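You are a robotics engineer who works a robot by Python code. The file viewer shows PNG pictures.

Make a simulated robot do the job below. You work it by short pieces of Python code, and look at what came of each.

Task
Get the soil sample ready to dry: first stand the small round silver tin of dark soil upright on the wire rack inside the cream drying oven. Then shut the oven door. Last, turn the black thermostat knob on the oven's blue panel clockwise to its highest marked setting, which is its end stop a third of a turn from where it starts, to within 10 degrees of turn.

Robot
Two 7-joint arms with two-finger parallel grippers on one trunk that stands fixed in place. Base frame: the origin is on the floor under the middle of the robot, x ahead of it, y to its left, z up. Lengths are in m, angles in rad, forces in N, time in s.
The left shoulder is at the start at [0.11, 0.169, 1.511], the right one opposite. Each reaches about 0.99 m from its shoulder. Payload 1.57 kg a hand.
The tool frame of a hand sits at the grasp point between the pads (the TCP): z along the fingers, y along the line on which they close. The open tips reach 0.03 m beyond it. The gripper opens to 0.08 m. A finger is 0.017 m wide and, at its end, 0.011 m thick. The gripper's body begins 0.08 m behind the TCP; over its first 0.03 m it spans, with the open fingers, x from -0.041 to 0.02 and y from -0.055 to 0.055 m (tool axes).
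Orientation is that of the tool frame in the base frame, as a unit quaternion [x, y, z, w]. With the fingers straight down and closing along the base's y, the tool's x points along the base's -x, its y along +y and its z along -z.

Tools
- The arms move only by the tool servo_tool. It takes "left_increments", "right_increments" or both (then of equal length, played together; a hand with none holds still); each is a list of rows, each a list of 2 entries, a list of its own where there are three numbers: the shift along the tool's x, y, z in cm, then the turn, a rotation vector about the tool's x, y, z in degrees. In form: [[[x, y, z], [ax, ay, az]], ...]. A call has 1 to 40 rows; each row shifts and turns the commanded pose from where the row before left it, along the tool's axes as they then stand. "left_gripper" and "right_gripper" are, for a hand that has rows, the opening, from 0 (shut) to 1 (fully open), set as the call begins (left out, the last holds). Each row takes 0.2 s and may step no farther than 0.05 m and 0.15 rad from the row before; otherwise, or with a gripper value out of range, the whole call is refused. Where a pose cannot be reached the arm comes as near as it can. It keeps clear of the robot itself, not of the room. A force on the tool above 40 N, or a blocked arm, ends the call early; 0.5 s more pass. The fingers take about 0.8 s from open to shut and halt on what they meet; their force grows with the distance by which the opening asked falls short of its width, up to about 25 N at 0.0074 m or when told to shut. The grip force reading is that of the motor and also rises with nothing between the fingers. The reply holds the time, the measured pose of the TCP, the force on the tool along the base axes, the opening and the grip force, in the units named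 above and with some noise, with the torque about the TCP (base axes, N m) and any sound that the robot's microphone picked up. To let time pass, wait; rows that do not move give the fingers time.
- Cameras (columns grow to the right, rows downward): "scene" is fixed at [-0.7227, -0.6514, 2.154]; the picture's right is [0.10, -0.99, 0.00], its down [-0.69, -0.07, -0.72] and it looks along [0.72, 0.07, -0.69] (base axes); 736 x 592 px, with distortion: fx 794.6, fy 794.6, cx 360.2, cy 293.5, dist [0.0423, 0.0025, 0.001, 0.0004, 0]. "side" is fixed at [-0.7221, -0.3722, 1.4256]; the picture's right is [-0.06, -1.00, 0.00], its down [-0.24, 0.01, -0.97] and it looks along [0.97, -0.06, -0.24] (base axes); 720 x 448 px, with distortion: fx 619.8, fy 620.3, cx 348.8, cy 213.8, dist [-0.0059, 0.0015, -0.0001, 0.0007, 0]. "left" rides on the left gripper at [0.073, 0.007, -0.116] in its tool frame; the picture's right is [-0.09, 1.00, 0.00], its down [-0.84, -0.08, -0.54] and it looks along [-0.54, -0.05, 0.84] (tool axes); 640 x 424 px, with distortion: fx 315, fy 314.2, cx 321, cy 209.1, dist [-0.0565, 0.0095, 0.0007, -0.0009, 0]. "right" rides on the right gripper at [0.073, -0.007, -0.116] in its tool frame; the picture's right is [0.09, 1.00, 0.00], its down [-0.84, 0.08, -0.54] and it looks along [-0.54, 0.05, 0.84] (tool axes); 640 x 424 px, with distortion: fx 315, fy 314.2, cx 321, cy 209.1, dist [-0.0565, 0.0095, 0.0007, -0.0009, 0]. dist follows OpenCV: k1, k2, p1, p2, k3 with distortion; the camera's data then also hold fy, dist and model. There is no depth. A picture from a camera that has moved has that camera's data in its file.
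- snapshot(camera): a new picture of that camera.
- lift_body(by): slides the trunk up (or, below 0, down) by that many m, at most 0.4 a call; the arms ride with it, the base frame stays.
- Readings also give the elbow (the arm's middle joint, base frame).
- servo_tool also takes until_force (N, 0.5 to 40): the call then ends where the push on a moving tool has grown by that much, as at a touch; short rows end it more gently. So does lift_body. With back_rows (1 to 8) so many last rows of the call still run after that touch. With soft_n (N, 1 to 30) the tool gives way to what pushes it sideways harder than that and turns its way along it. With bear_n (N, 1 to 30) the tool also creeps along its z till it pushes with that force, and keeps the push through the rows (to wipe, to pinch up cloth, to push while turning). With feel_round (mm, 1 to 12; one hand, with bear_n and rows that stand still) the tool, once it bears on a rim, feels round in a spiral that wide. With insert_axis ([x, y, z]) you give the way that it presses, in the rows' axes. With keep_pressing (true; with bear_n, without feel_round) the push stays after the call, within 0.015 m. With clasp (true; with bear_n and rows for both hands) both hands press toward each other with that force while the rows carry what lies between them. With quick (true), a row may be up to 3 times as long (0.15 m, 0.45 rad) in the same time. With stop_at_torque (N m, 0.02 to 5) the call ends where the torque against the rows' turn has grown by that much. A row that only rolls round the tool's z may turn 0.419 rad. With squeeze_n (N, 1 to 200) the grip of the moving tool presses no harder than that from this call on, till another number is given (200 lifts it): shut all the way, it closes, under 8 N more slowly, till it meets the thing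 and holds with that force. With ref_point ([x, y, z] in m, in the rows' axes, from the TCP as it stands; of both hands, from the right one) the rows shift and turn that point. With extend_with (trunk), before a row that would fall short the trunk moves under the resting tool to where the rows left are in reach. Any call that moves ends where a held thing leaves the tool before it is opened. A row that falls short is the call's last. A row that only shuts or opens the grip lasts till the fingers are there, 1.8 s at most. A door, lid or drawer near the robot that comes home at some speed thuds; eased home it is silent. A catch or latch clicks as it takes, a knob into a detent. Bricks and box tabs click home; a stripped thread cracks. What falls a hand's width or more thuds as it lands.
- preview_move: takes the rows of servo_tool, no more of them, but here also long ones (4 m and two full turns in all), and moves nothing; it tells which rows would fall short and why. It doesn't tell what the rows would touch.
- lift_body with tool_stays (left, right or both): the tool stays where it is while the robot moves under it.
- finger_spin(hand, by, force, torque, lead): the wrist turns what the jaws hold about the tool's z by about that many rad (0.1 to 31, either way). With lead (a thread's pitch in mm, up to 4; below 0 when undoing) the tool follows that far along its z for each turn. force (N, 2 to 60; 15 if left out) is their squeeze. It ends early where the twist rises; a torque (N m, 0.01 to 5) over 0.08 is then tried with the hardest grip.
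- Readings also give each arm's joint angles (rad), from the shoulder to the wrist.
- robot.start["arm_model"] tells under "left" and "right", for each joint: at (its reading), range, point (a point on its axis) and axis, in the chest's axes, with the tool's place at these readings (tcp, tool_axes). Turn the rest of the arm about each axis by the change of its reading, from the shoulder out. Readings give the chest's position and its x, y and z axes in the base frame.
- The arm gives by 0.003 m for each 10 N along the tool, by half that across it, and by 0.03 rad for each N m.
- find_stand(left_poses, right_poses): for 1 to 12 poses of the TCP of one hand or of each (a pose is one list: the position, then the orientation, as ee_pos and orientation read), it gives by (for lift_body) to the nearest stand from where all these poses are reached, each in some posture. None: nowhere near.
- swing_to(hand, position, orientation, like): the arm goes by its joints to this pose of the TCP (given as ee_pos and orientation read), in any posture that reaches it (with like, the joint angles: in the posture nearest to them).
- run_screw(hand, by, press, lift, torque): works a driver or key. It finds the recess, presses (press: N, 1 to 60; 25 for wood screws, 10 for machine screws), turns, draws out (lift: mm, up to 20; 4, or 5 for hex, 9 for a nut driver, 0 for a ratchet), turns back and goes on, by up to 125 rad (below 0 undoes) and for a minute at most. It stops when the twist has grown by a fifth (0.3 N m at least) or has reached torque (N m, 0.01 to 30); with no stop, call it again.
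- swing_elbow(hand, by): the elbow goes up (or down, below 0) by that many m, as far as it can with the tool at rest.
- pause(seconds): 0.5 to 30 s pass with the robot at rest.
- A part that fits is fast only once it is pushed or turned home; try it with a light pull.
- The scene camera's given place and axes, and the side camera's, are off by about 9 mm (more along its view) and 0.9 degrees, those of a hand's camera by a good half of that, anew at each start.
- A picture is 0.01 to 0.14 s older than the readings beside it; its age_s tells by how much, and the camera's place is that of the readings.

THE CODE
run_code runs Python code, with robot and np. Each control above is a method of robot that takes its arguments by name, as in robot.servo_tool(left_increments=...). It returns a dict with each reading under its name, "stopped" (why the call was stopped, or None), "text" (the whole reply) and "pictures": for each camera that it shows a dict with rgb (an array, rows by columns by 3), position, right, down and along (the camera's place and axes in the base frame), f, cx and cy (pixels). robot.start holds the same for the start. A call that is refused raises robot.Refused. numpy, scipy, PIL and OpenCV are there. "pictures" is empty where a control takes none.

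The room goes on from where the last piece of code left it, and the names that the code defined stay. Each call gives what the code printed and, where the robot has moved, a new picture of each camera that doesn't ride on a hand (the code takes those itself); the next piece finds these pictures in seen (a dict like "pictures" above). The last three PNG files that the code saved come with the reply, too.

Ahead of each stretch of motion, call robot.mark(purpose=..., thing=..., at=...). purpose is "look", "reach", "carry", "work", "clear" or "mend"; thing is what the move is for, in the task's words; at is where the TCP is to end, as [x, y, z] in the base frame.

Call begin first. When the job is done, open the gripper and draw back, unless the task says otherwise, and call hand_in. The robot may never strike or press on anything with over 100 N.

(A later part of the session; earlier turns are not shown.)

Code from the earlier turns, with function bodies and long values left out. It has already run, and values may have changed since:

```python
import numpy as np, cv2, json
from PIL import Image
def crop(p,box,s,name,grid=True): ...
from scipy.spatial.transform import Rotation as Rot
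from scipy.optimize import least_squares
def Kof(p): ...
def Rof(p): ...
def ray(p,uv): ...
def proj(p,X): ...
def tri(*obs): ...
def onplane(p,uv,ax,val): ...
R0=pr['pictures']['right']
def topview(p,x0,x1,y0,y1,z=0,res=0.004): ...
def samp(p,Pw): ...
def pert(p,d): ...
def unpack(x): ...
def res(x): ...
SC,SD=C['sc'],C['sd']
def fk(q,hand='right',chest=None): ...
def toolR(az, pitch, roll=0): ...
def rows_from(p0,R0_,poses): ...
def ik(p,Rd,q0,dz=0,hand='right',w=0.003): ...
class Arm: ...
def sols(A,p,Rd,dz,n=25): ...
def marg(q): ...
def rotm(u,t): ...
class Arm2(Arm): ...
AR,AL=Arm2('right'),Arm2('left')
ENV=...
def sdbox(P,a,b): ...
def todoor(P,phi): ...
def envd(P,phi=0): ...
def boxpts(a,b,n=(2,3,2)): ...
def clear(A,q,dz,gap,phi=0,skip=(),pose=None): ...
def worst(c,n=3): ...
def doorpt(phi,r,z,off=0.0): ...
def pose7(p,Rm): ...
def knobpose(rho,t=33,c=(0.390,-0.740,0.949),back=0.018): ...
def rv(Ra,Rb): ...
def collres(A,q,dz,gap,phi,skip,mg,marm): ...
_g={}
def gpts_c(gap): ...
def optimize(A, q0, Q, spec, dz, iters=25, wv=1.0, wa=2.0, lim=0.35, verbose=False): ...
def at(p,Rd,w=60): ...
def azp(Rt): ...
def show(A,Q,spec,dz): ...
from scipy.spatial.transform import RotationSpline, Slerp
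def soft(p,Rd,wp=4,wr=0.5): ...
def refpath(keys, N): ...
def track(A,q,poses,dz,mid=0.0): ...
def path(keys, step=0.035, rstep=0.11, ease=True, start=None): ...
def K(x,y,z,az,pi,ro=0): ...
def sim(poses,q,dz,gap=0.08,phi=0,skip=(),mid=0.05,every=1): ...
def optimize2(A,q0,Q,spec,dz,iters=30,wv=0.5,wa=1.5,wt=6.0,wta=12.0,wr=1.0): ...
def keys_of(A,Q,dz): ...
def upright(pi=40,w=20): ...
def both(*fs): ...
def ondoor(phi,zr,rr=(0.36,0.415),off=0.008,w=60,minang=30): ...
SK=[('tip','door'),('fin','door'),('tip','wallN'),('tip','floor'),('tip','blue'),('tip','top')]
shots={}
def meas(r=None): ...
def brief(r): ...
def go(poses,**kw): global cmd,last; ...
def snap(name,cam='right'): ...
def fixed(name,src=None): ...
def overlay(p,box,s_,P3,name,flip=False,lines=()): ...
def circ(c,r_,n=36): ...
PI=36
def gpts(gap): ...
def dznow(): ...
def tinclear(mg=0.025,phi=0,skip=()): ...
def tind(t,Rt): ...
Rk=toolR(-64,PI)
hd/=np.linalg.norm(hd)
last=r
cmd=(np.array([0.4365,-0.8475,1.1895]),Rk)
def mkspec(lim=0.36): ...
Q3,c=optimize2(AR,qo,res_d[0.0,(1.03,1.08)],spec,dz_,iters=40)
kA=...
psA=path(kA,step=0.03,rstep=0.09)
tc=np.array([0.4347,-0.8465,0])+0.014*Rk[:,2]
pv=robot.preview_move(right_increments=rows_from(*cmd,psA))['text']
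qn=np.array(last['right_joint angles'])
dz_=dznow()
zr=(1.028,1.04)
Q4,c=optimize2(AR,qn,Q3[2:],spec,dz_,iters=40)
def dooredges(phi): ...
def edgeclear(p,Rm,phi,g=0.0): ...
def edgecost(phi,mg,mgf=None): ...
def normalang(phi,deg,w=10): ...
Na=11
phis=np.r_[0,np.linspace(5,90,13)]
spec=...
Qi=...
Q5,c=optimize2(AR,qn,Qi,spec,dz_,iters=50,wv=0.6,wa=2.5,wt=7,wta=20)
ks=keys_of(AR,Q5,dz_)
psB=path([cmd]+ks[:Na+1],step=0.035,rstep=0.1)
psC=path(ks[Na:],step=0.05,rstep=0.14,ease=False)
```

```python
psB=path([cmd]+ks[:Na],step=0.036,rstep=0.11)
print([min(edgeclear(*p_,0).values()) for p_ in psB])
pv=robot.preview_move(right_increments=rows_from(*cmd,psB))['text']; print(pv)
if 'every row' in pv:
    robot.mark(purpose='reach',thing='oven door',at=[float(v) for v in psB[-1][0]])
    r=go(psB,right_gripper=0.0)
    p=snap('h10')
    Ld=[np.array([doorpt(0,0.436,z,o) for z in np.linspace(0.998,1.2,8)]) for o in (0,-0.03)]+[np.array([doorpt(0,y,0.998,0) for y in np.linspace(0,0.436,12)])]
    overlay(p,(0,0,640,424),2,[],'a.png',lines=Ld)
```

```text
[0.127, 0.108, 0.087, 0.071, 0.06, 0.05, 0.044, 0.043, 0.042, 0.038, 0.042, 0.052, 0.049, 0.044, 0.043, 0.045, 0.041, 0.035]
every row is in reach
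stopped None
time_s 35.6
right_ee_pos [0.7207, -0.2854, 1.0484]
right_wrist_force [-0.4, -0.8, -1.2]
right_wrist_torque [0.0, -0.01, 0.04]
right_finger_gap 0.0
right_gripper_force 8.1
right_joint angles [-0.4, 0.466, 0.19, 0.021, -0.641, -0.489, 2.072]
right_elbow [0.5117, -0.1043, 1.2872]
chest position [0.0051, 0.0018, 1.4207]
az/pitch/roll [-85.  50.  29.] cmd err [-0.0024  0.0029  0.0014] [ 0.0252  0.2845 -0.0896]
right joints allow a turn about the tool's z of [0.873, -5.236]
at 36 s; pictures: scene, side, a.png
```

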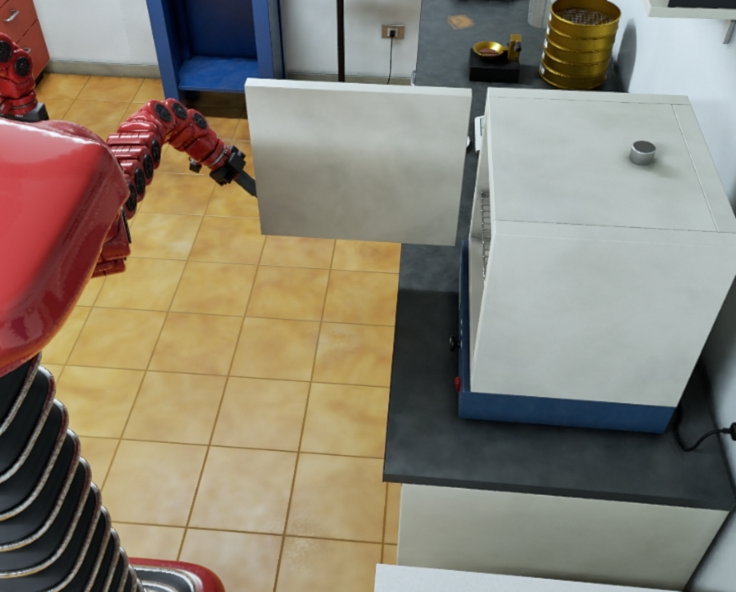

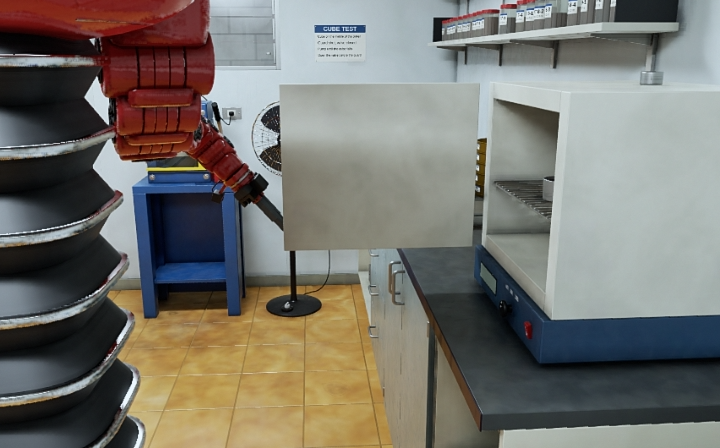

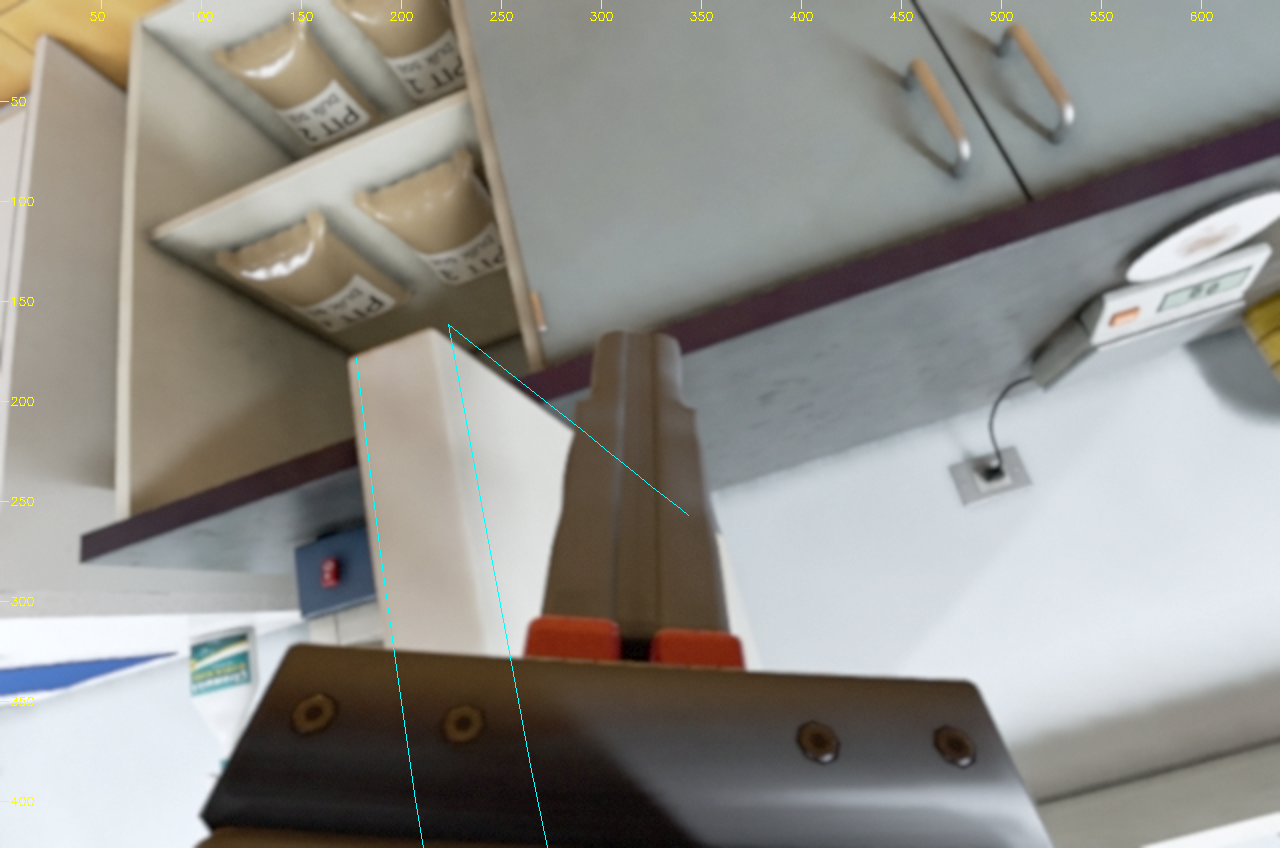

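```python
def tipgap(p,Rm,phi):
    G=boxpts((-0.0075,-0.010,0.0),(0.0075,0.010,0.028),(2,2,2)); return todoor(p+G@Rm.T,phi)[:,0].min()
from scipy.optimize import brentq
def doorang(p,Rm): return brentq(lambda f:tipgap(p,Rm,f),-30,120)
dense=path([cmd]+ks[Na:],step=0.002,rstep=0.01,ease=False)
ang=np.array([doorang(*p_) for p_ in dense]); iend=int(np.argmax(ang>85.5))
sarc=np.r_[0,np.cumsum([max(np.linalg.norm(b[0]-a[0]),0.2*np.linalg.norm(rv(a[1],b[1]))) for a,b in zip(dense[:-1],dense[1:])])]
w=np.r_[0.5,0.75,0.75,0.65,0.65,0.8,0.9,np.ones(22),0.9,0.75,0.6,0.45,0.3]
idx=np.searchsorted(sarc,np.cumsum(w)/w.sum()*sarc[iend]-1e-9)
psC=[dense[i] for i in idx]; aC=np.clip(ang[idx],0,90)
Qs=sim(psC,last['right_joint angles'],dznow(),gap=0.0,phi=aC,skip=SK,every=3); print(np.round(ang[idx],1))
rowsC=rows_from(*cmd,psC); print(np.round([np.linalg.norm(r_[0]) for r_ in rowsC],1))
pv=robot.preview_move(right_increments=rows_from(*cmd,psC+[dense[-1]]))['text']; print(pv)
if 'every row' in pv:
    robot.mark(purpose='work',thing='oven door',at=[float(v) for v in dense[-1][0]])
    r=go(psC)
    p=snap('h11'); overlay(p,(0,0,640,424),2,[],'a.png',flip=True)
```

```text
1 [ 0.714 -0.297  1.053] [-89.  50.  25.] [-0.17  0.48  0.05  0.01 -0.69 -0.51  2.13] 0.0 [('body/door', 0.036), ('fin/handle', 0.048)]
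4 [ 0.676 -0.314  1.061] [-103.   48.   14.] [-0.06  0.49 -0.02  0.   -0.7  -0.57  2.12] 0.0 [('body/door', 0.022), ('body/handle', 0.024)]
7 [ 0.627 -0.323  1.056] [-113.   41.    5.] [-0.27  0.49  0.12 -0.03 -0.75 -0.58  2.1 ] 0.0 [('body/handle', 0.028), ('fin/handle', 0.029)]
10 [ 0.566 -0.341  1.047] [-121.   33.   -1.] [-0.45  0.47  0.24 -0.05 -0.79 -0.59  2.09] 0.0 [('body/handle', 0.032), ('fin/handle', 0.038)]
13 [ 0.51  -0.367  1.04 ] [-127.   26.   -5.] [-0.56  0.45  0.33 -0.06 -0.81 -0.6   2.08] 0.0 [('body/handle', 0.04), ('fin/handle', 0.047)]
16 [ 0.456 -0.401  1.037] [-132.   20.   -6.] [-0.61  0.43  0.4  -0.07 -0.81 -0.6   2.07] 0.0 [('body/handle', 0.044), ('fin/handle', 0.053)]
19 [ 0.41  -0.442  1.035] [-136.   15.   -7.] [-0.61  0.4   0.45 -0.07 -0.81 -0.59  2.06] 0.0 [('body/handle', 0.05), ('fin/handle', 0.057)]
22 [ 0.369 -0.491  1.034] [-139.   12.   -7.] [-0.57  0.37  0.48 -0.07 -0.81 -0.57  2.03] 0.0 [('body/handle', 0.057), ('fin/handle', 0.06)]
25 [ 0.337 -0.544  1.033] [-139.   11.   -6.] [-0.49  0.35  0.5  -0.07 -0.82 -0.54  2.01] 0.0 [('body/handle', 0.06), ('fin/handle', 0.062)]
28 [ 0.312 -0.603  1.034] [-137.   10.   -5.] [-0.39  0.32  0.5  -0.05 -0.84 -0.5   1.97] 0.0 [('body/door', 0.061), ('body/handle', 0.062)]
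31 [ 0.296 -0.655  1.036] [-134.   10.   -4.] [-0.29  0.3   0.5  -0.03 -0.85 -0.46  1.93] 0.0 [('body/door', 0.054), ('fin/handle', 0.061)]
34 [ 0.288 -0.681  1.037] [-131.   11.   -3.] [-0.23  0.29  0.5  -0.02 -0.85 -0.43  1.91] 0.0 [('body/door', 0.05), ('fin/handle', 0.059)]
[-4.1 -2.5 -0.3  1.5  3.6  6.3  9.  12.3 15.2 18.4 21.3 24.5 27.4 30.6 33.5 36.6 39.4 42.5 45.3 48.6 51.6 54.9 57.9 61.1 64.1 67.4 70.3 73.6 76.5 79.2 81.6
 83.6 84.8 85.6]
[1.4 1.6 1.6 1.2 1.4 1.8 1.8 2.2 2.  2.2 2.  2.2 2.  2.2 2.  2.2 2.  2.2 2.  2.2 2.  2.2 2.  2.2 2.  2.2 2.  2.2 2.  1.8 1.6 1.4 0.8 0.6]
every row is in reach
stopped None
time_s 43.7
right_ee_pos [0.2856, -0.6803, 1.0365]
right_wrist_force [0.1, 0.6, -0.2]
right_wrist_torque [-0.01, 0.0, 0.01]
right_finger_gap 0.0
right_gripper_force 8.3
right_joint angles [-0.248, 0.342, 0.532, -0.075, -1.009, -0.4, 2.004]
right_elbow [0.3841, -0.3334, 1.1805]
chest position [0.0036, -0.0001, 1.4121]
az/pitch/roll [-131.   11.   -3.] cmd err [-0.0026  0.0011 -0.0003] [-0.1566  0.1209  0.1   ]
right joints allow a turn about the tool's z of [1.396, -5.585]
heard click
at 44 s; pictures: scene, side, a.png
```

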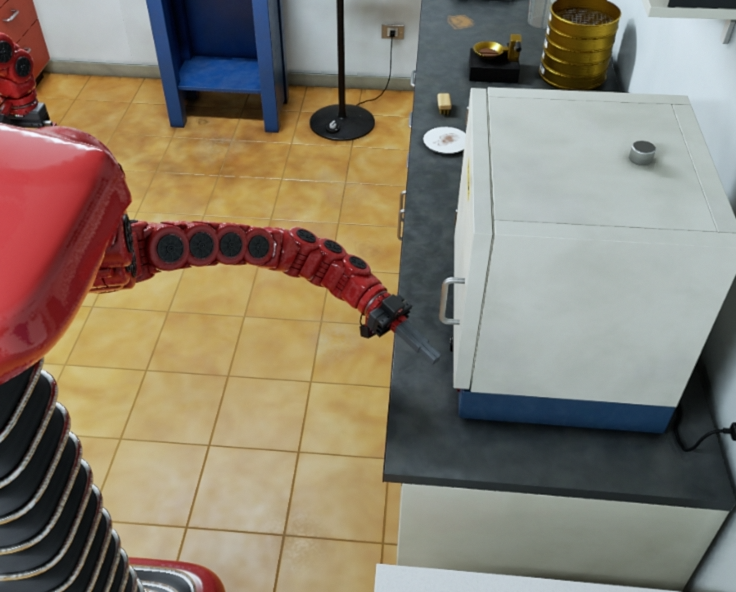

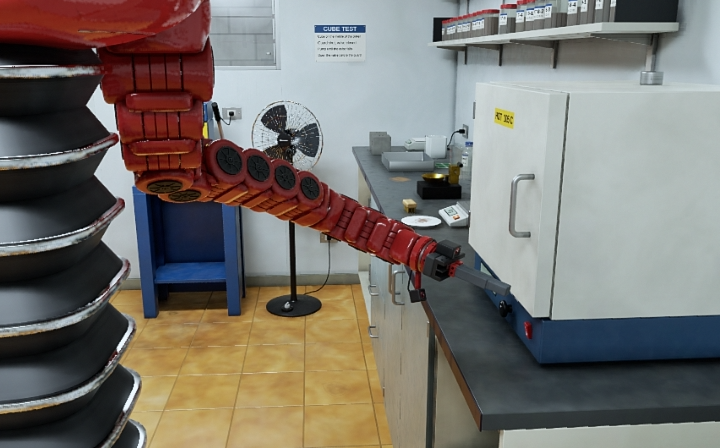

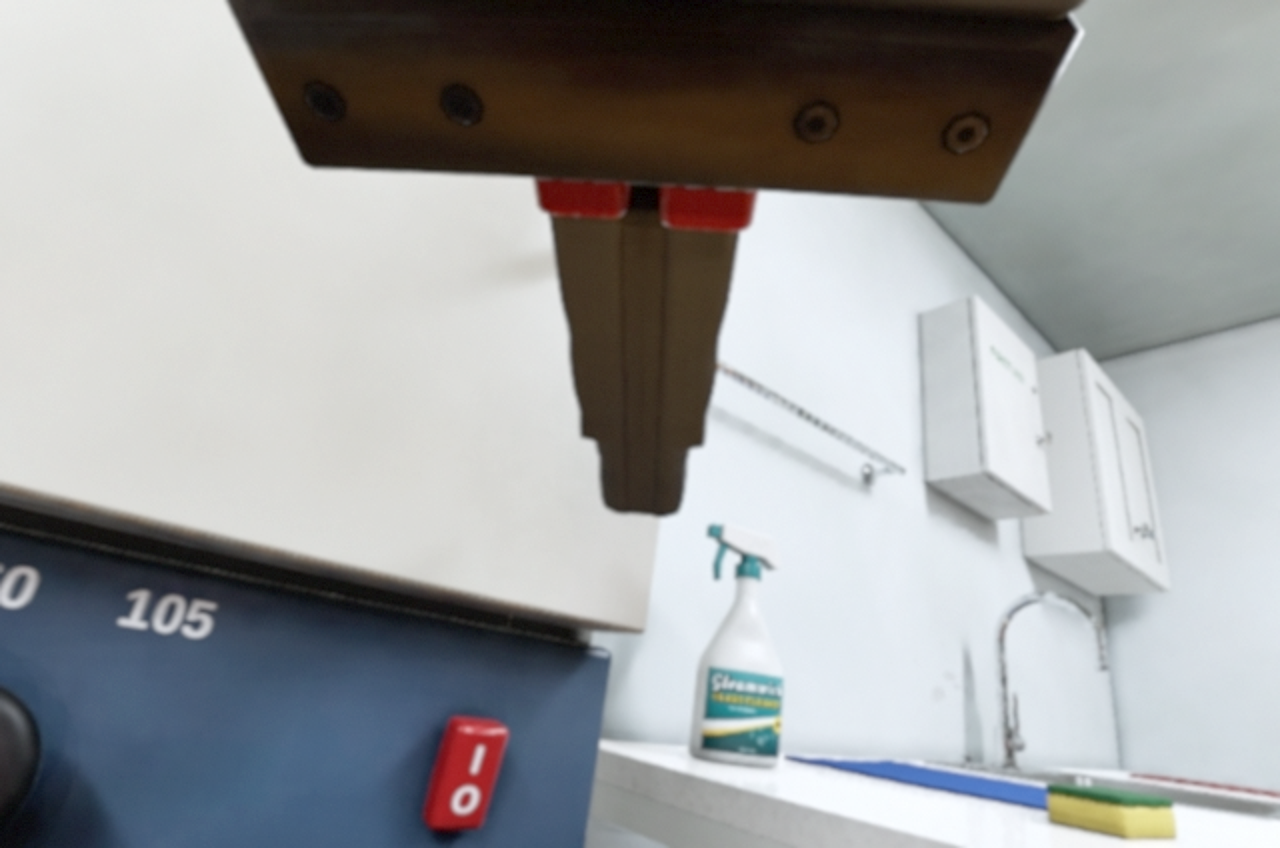

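```python
sdn=dict(snap('sd_c','side')); scn=dict(snap('sc_c','scene'))
fs=fixed('side',{'side':sdn}); fc=fixed('scene',{'scene':scn})
Ld=[np.array([doorpt(90,0.436,z,o) for z in (0.998,1.369)]) for o in (0,-0.03)]
overlay(fs,(500,70,600,340),4,[],'a.png',lines=Ld)
overlay(fc,(430,70,530,410),3.5,[],'b.png',lines=[np.array([doorpt(90,y,1.369,o) for y in (0,0.436)]) for o in (0,-0.03)])
overlay(shots['h9'],(130,60,240,160),10,[],'c.png')
```

```text
at 44 s; pictures: a.png, b.png, c.png
```

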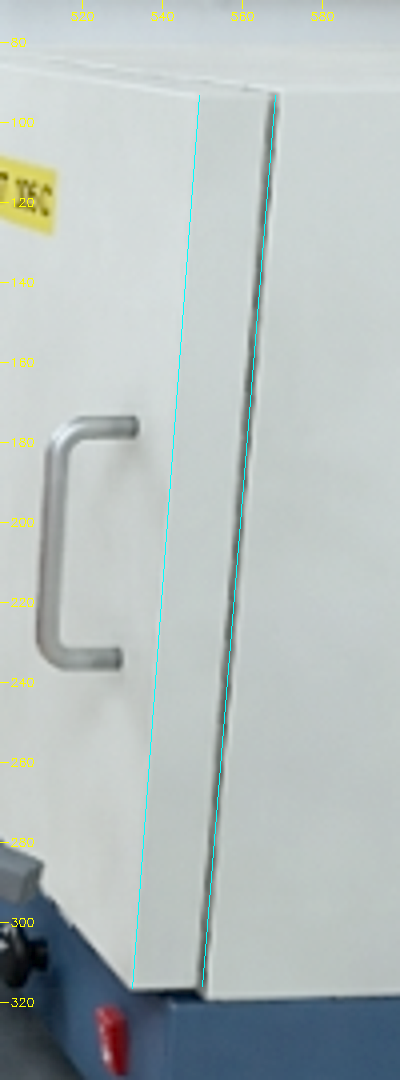

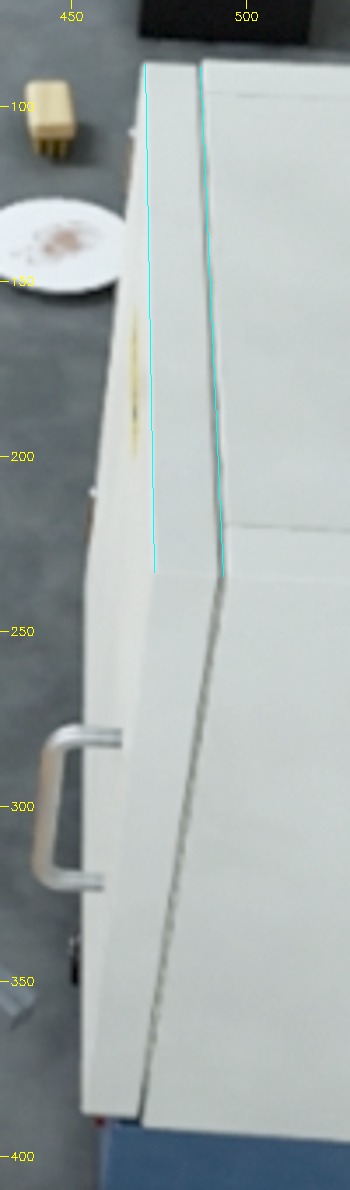

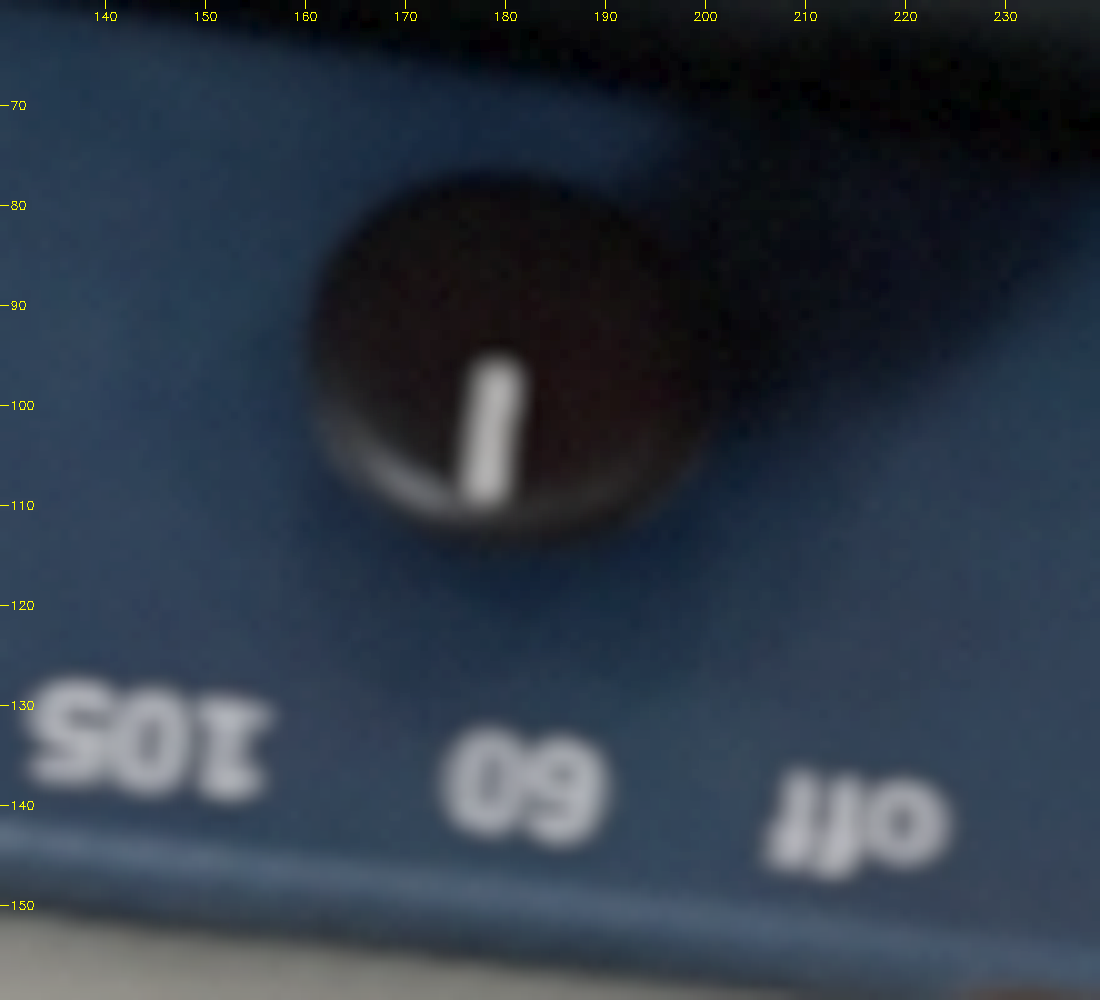

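```python
def tile(items,name):
    ims=[]
    for p,box,s_ in items:
        overlay(p,box,s_,[],'t.png'); ims.append(np.array(Image.open('t.png')))
    h=max(i.shape[0] for i in ims); Image.fromarray(np.hstack([np.pad(i,((0,h-i.shape[0]),(0,6),(0,0))) for i in ims])).save(name)
tile([(shots['h5'],(465,40,535,150),8),(shots['h1'],(425,35,505,145),8)],'a.png')
tile([(shots['h2'],(440,120,510,255),8),(shots['h3'],(480,165,540,280),8)],'b.png')
tile([(shots['h9'],(0,30,130,170),5),(shots['h9'],(380,90,470,200),6)],'c.png')
import os; os.remove('t.png')
```

```text
at 44 s; pictures: a.png, b.png, c.png
```

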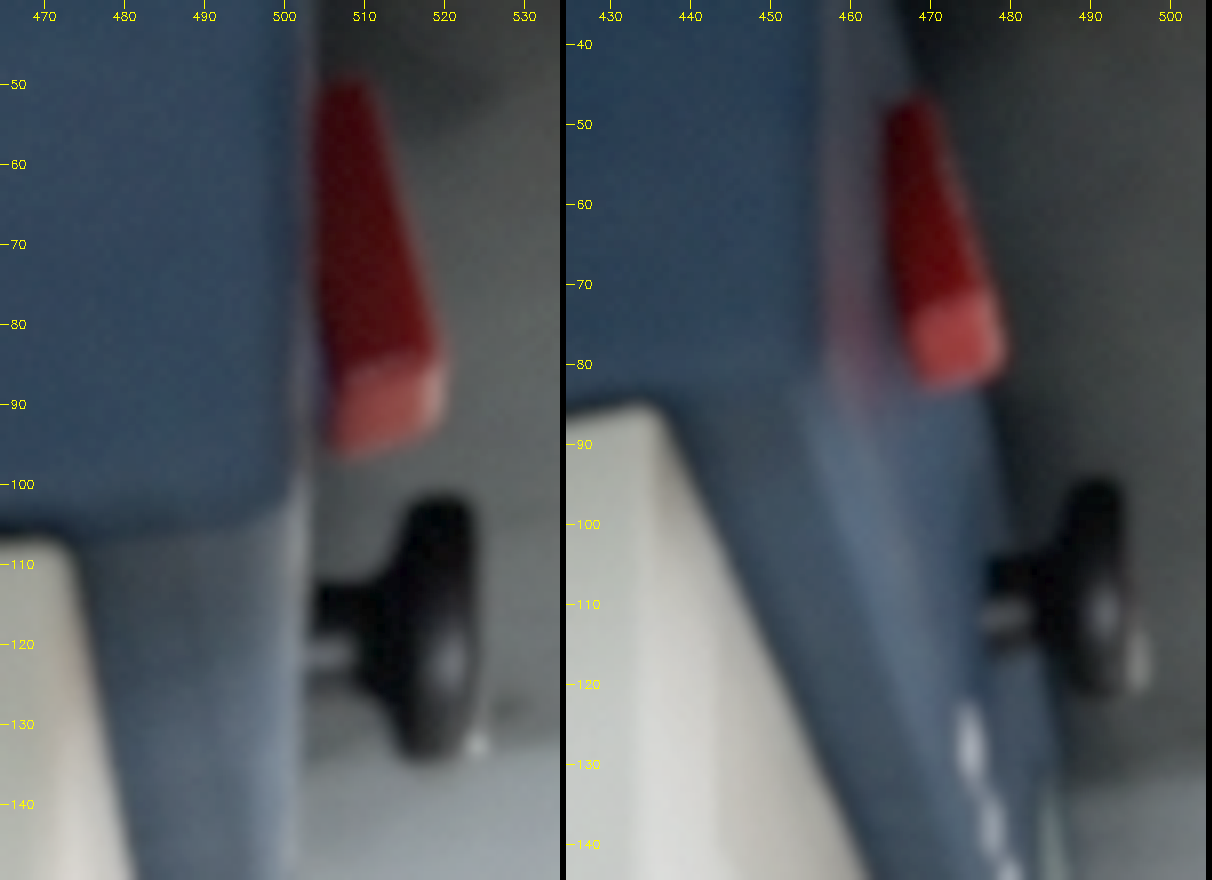

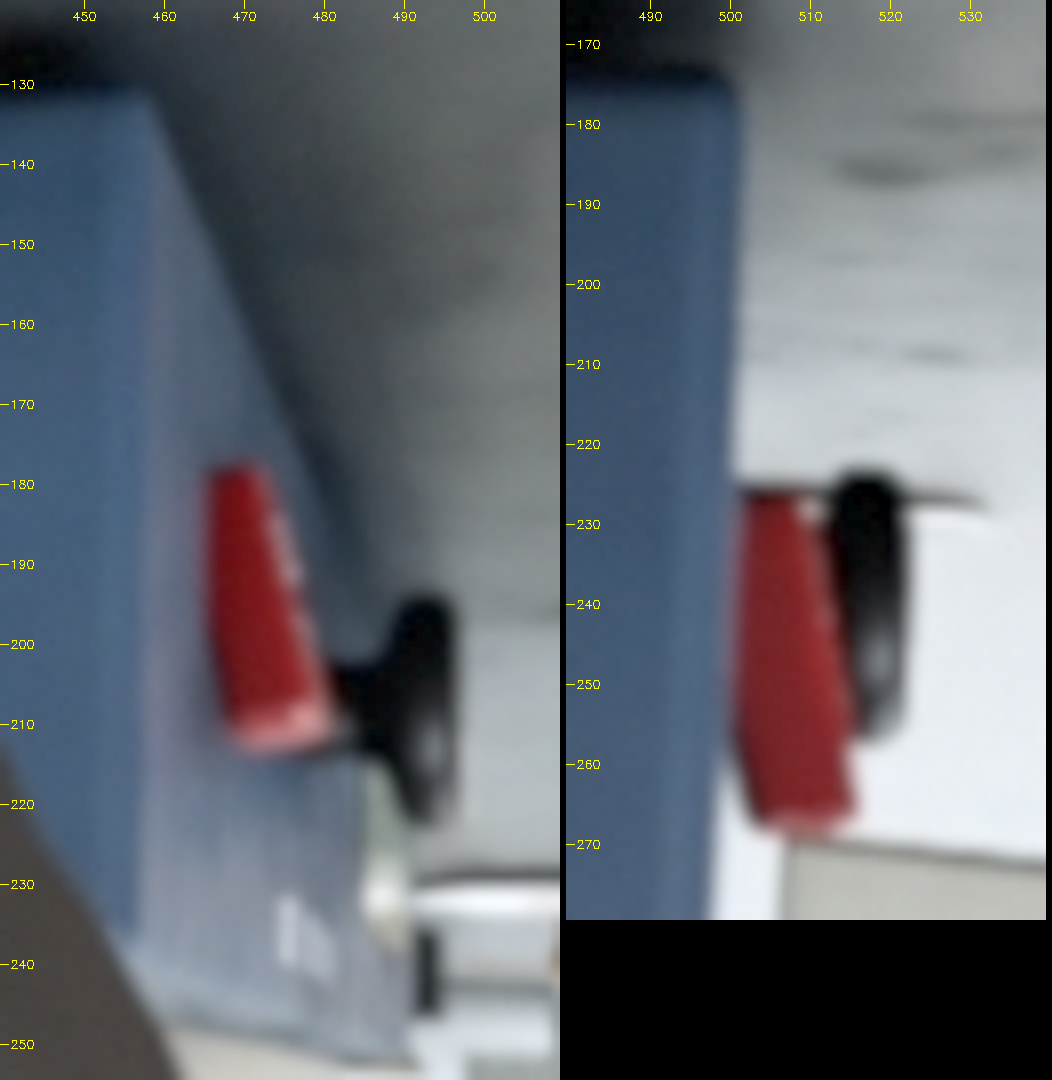

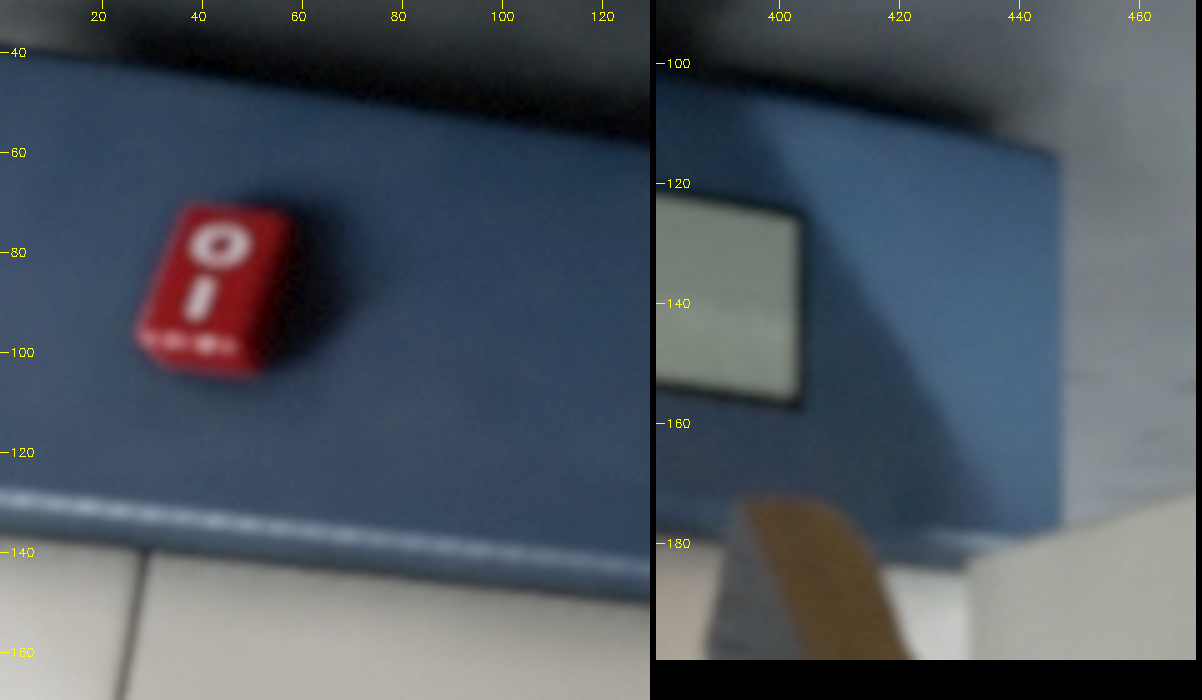

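```python
shots['h0']=R0
OBS={'knob':{'h5':(518.7,117.8),'h1':(491.3,108),'h2':(492.6,208.2),'h3':(517.5,240.3),'h9':(180.5,95.3),'sc':(451.7,343),'sd':(503,307.5)},
'creamNB':{'h5':(473,106.3),'h1':(435.3,85),'sc':(470.3,391),'sd':(551,319)},
'blueNB':{'h2':(458,130.3),'h3':(501,174.5),'sc':(458.3,416.7),'sd':(539,362.7)},
'creamBB':{'h1':(159.5,141.5),'h2':(148.5,226.5),'h3':(111.5,250.5),'h5':(121.5,148.5),'sc':(676,406.5)},
'doorFB':{'h0':(182,73.5),'h10':(174,179.5),'sc':(260.7,233.5),'sd':(283.5,249.7)},
'doorHB':{'h1':(500,189.5),'h2':(499,257),'h3':(506.5,269.5),'sc':(454,245),'sd':(471.3,245.5)},
'benchFar':{'h1':(32,54),'h2':(14,141)},
'floorFar':{'h6':(482,61),'sd':(486,234.3),'sc':(470.5,237)},
'blueFT':{'h9':(447,178),'sc':(461.5,239.3),'sd':(475.5,244.7)},
}
X0={'knob':(0.39,-0.74,0.949),'creamNB':(0.232,-0.771,0.992),'blueNB':(0.232,-0.757,0.913),'creamBB':(0.232,-1.135,0.992),'doorFB':(0.64,-0.305,0.998),'doorHB':(0.641,-0.739,0.998),'benchFar':(0.1,-1.2,0.9),'floorFar':(0.637,-0.772,1.026),'blueFT':(0.67,-0.757,0.992)}
hs=sorted({h for o in OBS.values() for h in o if h[0]=='h'})
camT=dict(R0); camT['position']=np.array([0.073,-0.007,-0.116])
camT['right'],camT['down'],camT['along']=np.array([[0.0907,0.9959,0],[-0.8372,0.0762,-0.5417],[-0.5394,0.0491,0.8406]])
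def res2(x):
    dm,dsc,dsd,tipx=x[:6],x[6:12],x[12:18],x[18:20]; dh=x[20:20+6*len(hs)].reshape(-1,6); X=x[20+6*len(hs):].reshape(-1,3)
    Cc={h:pert(shots[h],dm+dh[i]) for i,h in enumerate(hs)}; Cc['sc']=pert(SC,dsc); Cc['sd']=pert(SD,dsd)
    r=list(dm/[.003,.003,.006,.006,.006,.006])+list(dsc/[.003,.003,.005,.002,.002,.002])+list(dsd/[.003,.003,.005,.002,.002,.002])+list((dh/[.0007,.0007,.0007,.003,.003,.003]).ravel())
    for (k,o),Xk in zip(OBS.items(),X):
        for h,uv in o.items(): r+=list((proj(Cc[h],Xk)[0]-uv)/0.8)
    ct=pert(camT,dm); r+=[(tipx[0]-0.0075)/0.0015,(tipx[1]-0.028)/0.002]
    r+=list((proj(ct,[[tipx[0],-0.04,tipx[1]],[tipx[0],0.04,tipx[1]]])-[[243,160.5],[393.5,172.5]]).ravel()/0.8)
    return np.array(r)
s2=least_squares(res2,np.r_[np.zeros(18),0.0075,0.028,np.zeros(6*len(hs)),np.ravel([X0[k] for k in OBS])],x_scale=0.01,loss='soft_l1')
DM=s2.x[:6]; print('mount',DM,s2.x[6:20]); Xs=dict(zip(OBS,s2.x[20+6*len(hs):].reshape(-1,3)))
for k,v in Xs.items(): print(k,v)
print(np.round(s2.fun[18+6*len(hs):],1))
kc=Xs['knob']
for h,a,b in (('h5',(519.5,101.3),(517.5,134.5)),('h2',(493,193.5),(492.5,223)),('h3',(517,223),(517.5,257.5))):
    c_=pert(shots[h],DM); print(h,onplane(c_,a,0,kc[0]),onplane(c_,b,0,kc[0]))
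c_=pert(shots['h5'],DM); print([onplane(c_,u,0,kc[0]) for u in ((502.7,118.5),(514,118),(523.5,118))])
c_=pert(shots['h9'],DM); print([onplane(c_,u,1,kc[1]) for u in ((160.3,93),(200.7,98))],[onplane(c_,u,1,kc[1]+0.005) for u in ((179.3,96),(177.7,110))])
```

```text
mount [ 0.0012  0.0001 -0.0115 -0.0035  0.004   0.0041] [-0.0024  0.0007  0.0039 -0.0007 -0.0016  0.0002 -0.0028  0.0013  0.0019 -0.0011 -0.0013  0.0007  0.0077  0.0264]
knob [ 0.3899 -0.7349  0.946 ]
creamNB [ 0.2312 -0.7662  0.9916]
blueNB [ 0.2325 -0.7514  0.9107]
creamBB [ 0.2346 -1.1363  0.9878]
doorFB [ 0.6367 -0.3001  0.9977]
doorHB [ 0.6393 -0.7346  0.9958]
benchFar [ 0.1038 -1.2379  0.8958]
floorFar [ 0.6378 -0.7673  1.0232]
blueFT [ 0.6675 -0.7516  0.9866]
[ 0.1  0.   0.1 -0.3  0.5  0.5 -0.8  0.   0.1 -0.   0.1  0.2 -0.2  0.3 -0.6  0.3  0.8 -0.6 -0.3  0.1  0.1 -0.1 -1.  -0.1  0.4 -0.  -0.  -0.1 -0.3 -0.3 -0.2
  0.6 -0.5 -0.2 -0.1 -0.3  0.3 -0.1 -0.5 -0.3 -0.3 -0.  -0.  -0.2 -0.2  0.  -0.1 -0.3 -0.9  0.6  0.7 -1.   0.6  0.3  0.5 -0.1  0.2  0.2  0.1  0.  -0.1 -0.
 -0.  -0.2  0.2 -0.2 -0.1 -0.3  0.3  0.9  0.3  1.3 -0.2  1.2  0.2 -0.8  0.5  0.1 -0.2 -0.1]
h5 [ 0.3899 -0.7335  0.9281] [ 0.3899 -0.7351  0.9617]
h2 [ 0.3899 -0.734   0.9297] [ 0.3899 -0.7347  0.9631]
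h3 [ 0.3899 -0.7358  0.9294] [ 0.3899 -0.7344  0.9621]
[array([ 0.3899, -0.7482,  0.9442]), array([ 0.3899, -0.7382,  0.9447]), array([ 0.3899, -0.73  ,  0.9455])]
[array([ 0.3726, -0.7349,  0.9454]), array([ 0.4054, -0.7349,  0.9446])] [array([ 0.389 , -0.7299,  0.9478]), array([ 0.3891, -0.7299,  0.9604])]
at 44 s; pictures: none, as the robot has not moved
```

```python
kc=np.array([0.3895,-0.735,0.9455])
ENV.update(ypan=-0.7505,yf=-0.767,zb=0.900,hinge=np.array([0.668,-0.7352]))
_envd=envd
def envd(P,phi=0):
    d=_envd(P,phi); d['bench']=sdbox(P,(0.10,-1.3,0),(2.5,-0.617,0.900)); d['switch']=sdbox(P,(0.27,-0.76,0.933),(0.295,-0.738,0.97)); return d
def gpts(gap):
    g=gap/2; w=max(0.042,g+0.015)
    tips=np.vstack([boxpts((-0.008,s*g,-0.005),(0.008,s*(g+0.011),0.029),(2,2,3)) for s in (1,-1)])
    fin=np.vstack([boxpts((-0.01,s*g,-0.08),(0.01,s*(g+0.016),-0.005),(2,2,4)) for s in (1,-1)])
    a=np.linspace(0,2*np.pi,12,endpoint=False)
    body=np.vstack([boxpts((-0.022,-w,-0.125),(0.022,w,-0.078),(2,3,4)),boxpts((-0.045,-0.028,-0.13),(-0.045,0.028,-0.085),(1,2,2)),np.c_[0.042*np.cos(a),0.042*np.sin(a),np.full(12,-0.125)]])
    cam=boxpts((0.055,-0.024,-0.145),(0.097,0.01,-0.108),(2,2,2))
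    return {'tip':tips,'fin':fin,'body':body,'cam':cam}
_g.clear()
qn=np.array(last['right_joint angles']); print(dznow())
SKK=[('tip','blue'),('tip','floor')]
for t_ in (18,24):
  for dz in (dznow(),-0.05,-0.10,-0.15):
    ps=[knobpose(r_,t_,kc,0.0215) for r_ in np.linspace(-62,66,17)]
    q,e,_=AR.ik(*ps[0],qn,dz,it=100,mid=0.1)
    Q,E=track(AR,q,ps,dz,mid=0.1)
    print(t_,round(dz,2),round(E.max(),3),np.round(Q[0],2),np.round(Q[-1],2),round(min(marg(q) for q in Q),2),worst(clear(AR,Q[0],dz,0.05,90,SKK),2),worst(clear(AR,Q[8],dz,0.033,90,SKK),2),worst(clear(AR,Q[-1],dz,0.05,90,SKK),2))
```

```text
-0.012600000000000167
18 -0.01 0.0 [ 0.31  0.31  0.18 -0.02 -1.51 -0.37  1.17] [-2.11 -0.08  0.04 -0.28  1.28 -0.1   3.  ] 0.0 [('fin/bench', 0.009), ('tip/bench', 0.009)] [('tip/bench', 0.035), ('cam/bench', 0.035)] [('fin/bench', 0.008), ('tip/bench', 0.009)]
18 -0.05 0.018 [-0.01  0.32  0.36 -0.06 -1.38 -0.33  1.16] [-1.7  -0.06  0.3  -0.3   0.72 -0.02  3.  ] 0.0 [('fin/bench', 0.009), ('tip/bench', 0.009)] [('tip/bench', 0.035), ('cam/bench', 0.035)] [('fin/bench', 0.005), ('tip/bench', 0.006)]
18 -0.1 0.153 [-0.25  0.35  0.51 -0.09 -1.35 -0.29  1.11] [-1.23  0.06  0.63 -0.3   0.79  0.1   2.13] 0.0 [('fin/bench', 0.009), ('tip/bench', 0.009)] [('cam/bench', 0.023), ('tip/bench', 0.025)] [('fin/bench', 0.007), ('tip/bench', 0.008)]
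18 -0.15 0.225 [-0.4   0.37  0.62 -0.1  -1.36 -0.28  1.01] [ 0.07  0.65  0.63 -0.3  -2.46 -0.28  3.  ] 0.0 [('fin/bench', 0.009), ('tip/bench', 0.009)] [('cam/bench', 0.009), ('fin/blue', 0.013)] [('tip/bench', -0.022), ('fin/bench', -0.01)]
24 -0.01 0.001 [ 0.71  0.33 -0.04 -0.03 -1.62 -0.42  1.11] [ 1.29  0.07 -0.15  0.3  -0.59 -0.    1.49] 0.77 [('tip/bench', 0.009), ('fin/bench', 0.011)] [('tip/bench', 0.034), ('fin/blue', 0.036)] [('tip/bench', 0.008), ('fin/bench', 0.009)]
24 -0.05 0.074 [ 0.15  0.35  0.27 -0.05 -1.36 -0.36  1.07] [-1.2   0.03  0.53 -0.28  0.78  0.12  2.33] 0.0 [('tip/bench', 0.009), ('fin/bench', 0.01)] [('tip/bench', 0.032), ('fin/blue', 0.034)] [('tip/bench', 0.008), ('fin/bench', 0.009)]
24 -0.1 0.152 [-0.1   0.38  0.44 -0.08 -1.32 -0.33  1.01] [ 0.42 -0.01  0.52  0.37 -0.36 -0.23  2.68] 0.0 [('tip/bench', 0.009), ('fin/bench', 0.01)] [('fin/blue', 0.019), ('tip/bench', 0.022)] [('tip/bench', 0.008), ('fin/bench', 0.009)]
24 -0.15 0.228 [-0.27  0.41  0.56 -0.09 -1.34 -0.31  0.91] [ 0.1   0.65  0.63 -0.3  -2.49 -0.24  3.  ] 0.0 [('tip/bench', 0.009), ('fin/bench', 0.01)] [('fin/blue', 0.007), ('cam/bench', 0.011)] [('tip/bench', -0.038), ('fin/bench', -0.024)]
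at 44 s; pictures: none, as the robot has not moved
```

```python
def knobplan(t_,r0,r1,shift):
    sh=np.array([0,0,shift]); pg_,Rg_=knobpose(r0,t_,kc,0.0215); pre=pg_+np.array([0,0.05,0.004])
    mid=(np.array([0.335,-0.652,0.5*(cmd[0][2]+pre[2]+shift)+0.005]),Slerp([0,1],Rot.from_matrix([cmd[1],Rg_]))(0.5).as_matrix())
    a=path([cmd,mid,(pre+sh,Rg_)],step=0.03,rstep=0.12)
    b=[(pg_+sh+[0,0.025,0.002],Rg_),(pg_+sh,Rg_)]
    c=[(knobpose(r_,t_,kc,0.0215)[0]+sh,knobpose(r_,t_,kc,0.0215)[1]) for r_ in np.linspace(r0,r1,18)[1:]]
    d=[(c[-1][0]+[0,0.04,0.005],c[-1][1]),(c[-1][0]+[0,0.08,0.03],c[-1][1])]
    return a,b,c,d
for t_ in (12,18,24,30):
    for shift in (0,0.05,0.1):
        a,b,c,d=knobplan(t_,-62,66,shift)
        print(t_,shift,len(a),robot.preview_move(right_increments=rows_from(*cmd,a+b+c+d))['text'][:230])
```

```text
12 0 12 right hand would fall short: row 32, 33 (row 32: joint 4, 7 at its end (1 is at the shoulder); short by 0.01 m and 0.035 rad; another posture of the arm reaches the last pose; with extend_with the robot looks for a place from whic
12 0.05 12 every row is in reach
12 0.1 12 every row is in reach
18 0 12 every row is in reach
18 0.05 12 every row is in reach
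18 0.1 12 every row is in reach
24 0 12 every row is in reach
24 0.05 12 every row is in reach
24 0.1 12 every row is in reach
30 0 12 right hand would fall short: row 14 (row 14: the arm can't take that pose from this posture; short by 0.018 m and 0.0 rad; another posture of the arm reaches the last pose; with extend_with the robot looks for a place from which t
30 0.05 12 every row is in reach
30 0.1 12 every row is in reach
at 44 s; pictures: scene, side
```

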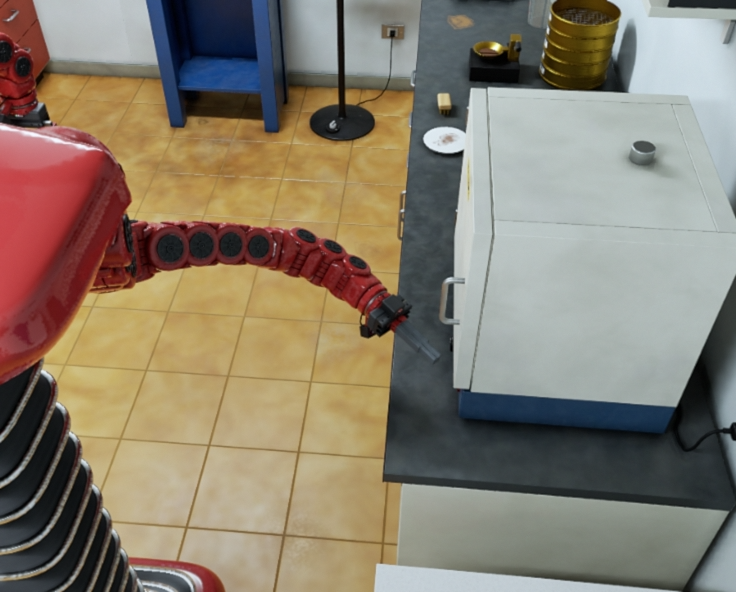

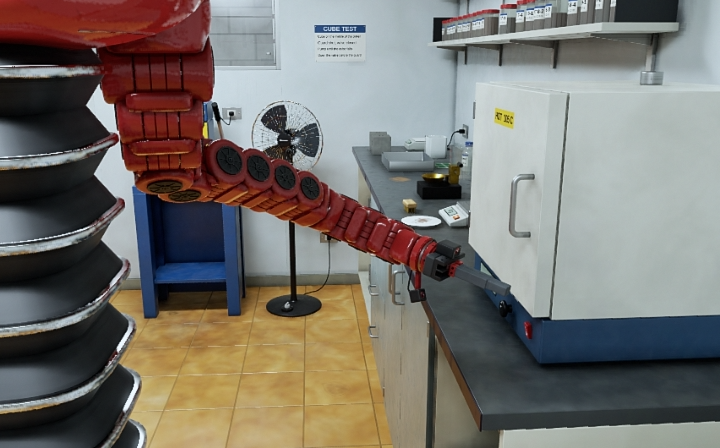

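```python
TK=16; RHO0=-62; shift=0.08
a,b,c,d=knobplan(TK,RHO0,66,shift)
Qs=sim(a,qn,dznow(),gap=0.052,phi=90,every=2)
low=[(p_-[0,0,shift],Rm) for p_,Rm in [a[-1]]+b+c[::4]+d]
_=sim(low,Qs[-1],dznow()-shift,gap=0.052,phi=90)
pv=robot.preview_move(right_increments=rows_from(*cmd,a+b+c+d))['text']; print(pv)
if 'every row' in pv:
    robot.mark(purpose='reach',thing='black thermostat knob',at=[float(v) for v in b[-1][0]-[0,0,shift]])
    r=go(a,right_gripper=0.65)
    pa=snap('h12')
    if r['stopped'] is None and np.linalg.norm(meas()[0]-cmd[0])<0.007:
        r=robot.lift_body(by=-shift); last=r; cmd=(cmd[0]-[0,0,shift],cmd[1]); brief(r)
    p=snap('h13')
    def kcirc(y=0.0,r_=0.0165): a_=np.linspace(0,2*np.pi,37); return kc+np.c_[r_*np.cos(a_),np.full(37,y),r_*np.sin(a_)]
    overlay(pert(p,DM),(0,0,640,424),2,[kc+[0,0.005,0]],'a.png',lines=[kcirc()])
    overlay(pert(p,DM),(250,100,400,240),7,[kc+[0,0.005,0]],'b.png',lines=[kcirc()])
```

```text
1 [ 0.292 -0.677  1.037] [-130.   10.   -5.] [-0.26  0.34  0.52 -0.07 -1.01 -0.41  1.96] 0.0 [('tip/door', 0.011), ('fin/door', 0.033)]
3 [ 0.307 -0.663  1.039] [-126.    8.  -16.] [-0.4   0.33  0.56 -0.09 -1.03 -0.39  1.84] 0.0 [('tip/door', 0.027), ('fin/door', 0.051)]
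5 [ 0.325 -0.653  1.039] [-121.    6.  -27.] [-0.51  0.32  0.58 -0.11 -1.05 -0.37  1.7 ] 0.0 [('tip/door', 0.039), ('tip/handle', 0.056)]
7 [ 0.345 -0.652  1.039] [-116.    5.  -38.] [-0.58  0.31  0.6  -0.12 -1.09 -0.35  1.55] 0.0 [('tip/door', 0.044), ('tip/handle', 0.056)]
9 [ 0.367 -0.655  1.037] [-110.    6.  -50.] [-0.62  0.31  0.61 -0.13 -1.14 -0.32  1.38] 0.0 [('tip/door', 0.045), ('tip/blue', 0.063)]
11 [ 0.389 -0.662  1.033] [-105.    7.  -60.] [-0.62  0.31  0.61 -0.13 -1.18 -0.3   1.2 ] 0.0 [('tip/door', 0.042), ('tip/blue', 0.058)]
12 [ 0.395 -0.664  1.032] [-104.    7.  -63.] [-0.61  0.31  0.61 -0.12 -1.18 -0.29  1.15] 0.0 [('tip/door', 0.041), ('tip/blue', 0.057)]
1 [ 0.395 -0.664  0.952] [-104.    7.  -63.] [-0.61  0.3   0.61 -0.12 -1.17 -0.29  1.15] 0.0 [('fin/bench', 0.011), ('tip/bench', 0.012)]
2 [ 0.395 -0.689  0.95 ] [-104.    7.  -63.] [-0.47  0.3   0.57 -0.09 -1.17 -0.29  1.1 ] 0.0 [('fin/bench', 0.009), ('tip/bench', 0.01)]
3 [ 0.395 -0.714  0.948] [-104.    7.  -63.] [-0.3   0.3   0.51 -0.06 -1.2  -0.29  1.05] 0.0 [('tip/blue', 0.006), ('fin/bench', 0.007)]
4 [ 0.394 -0.714  0.949] [-103.    9.  -56.] [-0.37  0.29  0.55 -0.07 -1.13 -0.27  1.14] 0.0 [('tip/blue', 0.006), ('tip/bench', 0.01)]
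5 [ 0.392 -0.714  0.951] [-97.  15. -25.] [-0.15  0.51  0.63 -0.25 -2.36 -0.28  2.32] 0.0 [('tip/blue', 0.006), ('tip/bench', 0.021)]
6 [ 0.389 -0.714  0.951] [-88.  16.   6.] [-0.    0.55  0.63 -0.3  -2.74 -0.32  3.  ] 0.017 [('tip/blue', 0.006), ('tip/floor', 0.023)]
7 [ 0.386 -0.714  0.95 ] [-80.  13.  37.] [ 0.09  0.64  0.63 -0.3  -2.61 -0.27  3.  ] 0.105 [('tip/blue', 0.006), ('tip/bench', 0.016)]
8 [ 0.384 -0.714  0.948] [-75.   6.  67.] [ 0.05 -0.05  0.6   0.31 -0.37 -0.31  3.  ] 0.0 [('tip/blue', 0.006), ('fin/bench', 0.006)]
9 [ 0.384 -0.674  0.953] [-75.   6.  67.] [ 0.15 -0.07  0.59  0.38 -0.37 -0.37  2.93] 0.0 [('arm/trunk', 0.006), ('fin/bench', 0.011)]
10 [ 0.384 -0.634  0.978] [-75.   6.  67.] [ 0.3  -0.07  0.58  0.47 -0.36 -0.43  2.81] 0.0 [('arm/trunk', -0.002), ('fin/bench', 0.036)]
every row is in reach
stopped None
time_s 46.6
right_ee_pos [0.3922, -0.6633, 1.0322]
right_wrist_force [-0.1, 0.3, 0.2]
right_wrist_torque [0.03, 0.02, 0.03]
right_finger_gap 0.0513
right_gripper_force 0.0
right_joint angles [-0.545, 0.354, 0.613, -0.159, -1.454, -0.288, 1.326]
right_elbow [0.3945, -0.2795, 1.1853]
chest position [0.0041, -0.0004, 1.4164]
az/pitch/roll [-104.    8.  -63.] cmd err [-0.0025  0.001  -0.0001] [-0.1176 -0.0484 -0.083 ]
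right joints allow a turn about the tool's z of [2.094, -4.712]
stopped None
time_s 48.2
right_ee_pos [0.3928, -0.6626, 0.9532]
right_wrist_force [-1.1, -0.1, 0.1]
right_wrist_torque [-0.02, 0.02, -0.01]
right_finger_gap 0.0513
right_gripper_force 0.0
right_joint angles [-0.529, 0.361, 0.611, -0.164, -1.496, -0.29, 1.353]
right_elbow [0.3969, -0.2785, 1.1082]
chest position [0.0043, 0.0004, 1.3366]
az/pitch/roll [-104.    8.  -63.] cmd err [-0.0019  0.0017  0.0009] [-0.3207 -0.2405 -0.191 ]
at 48 s; pictures: scene, side, a.png, b.png
```

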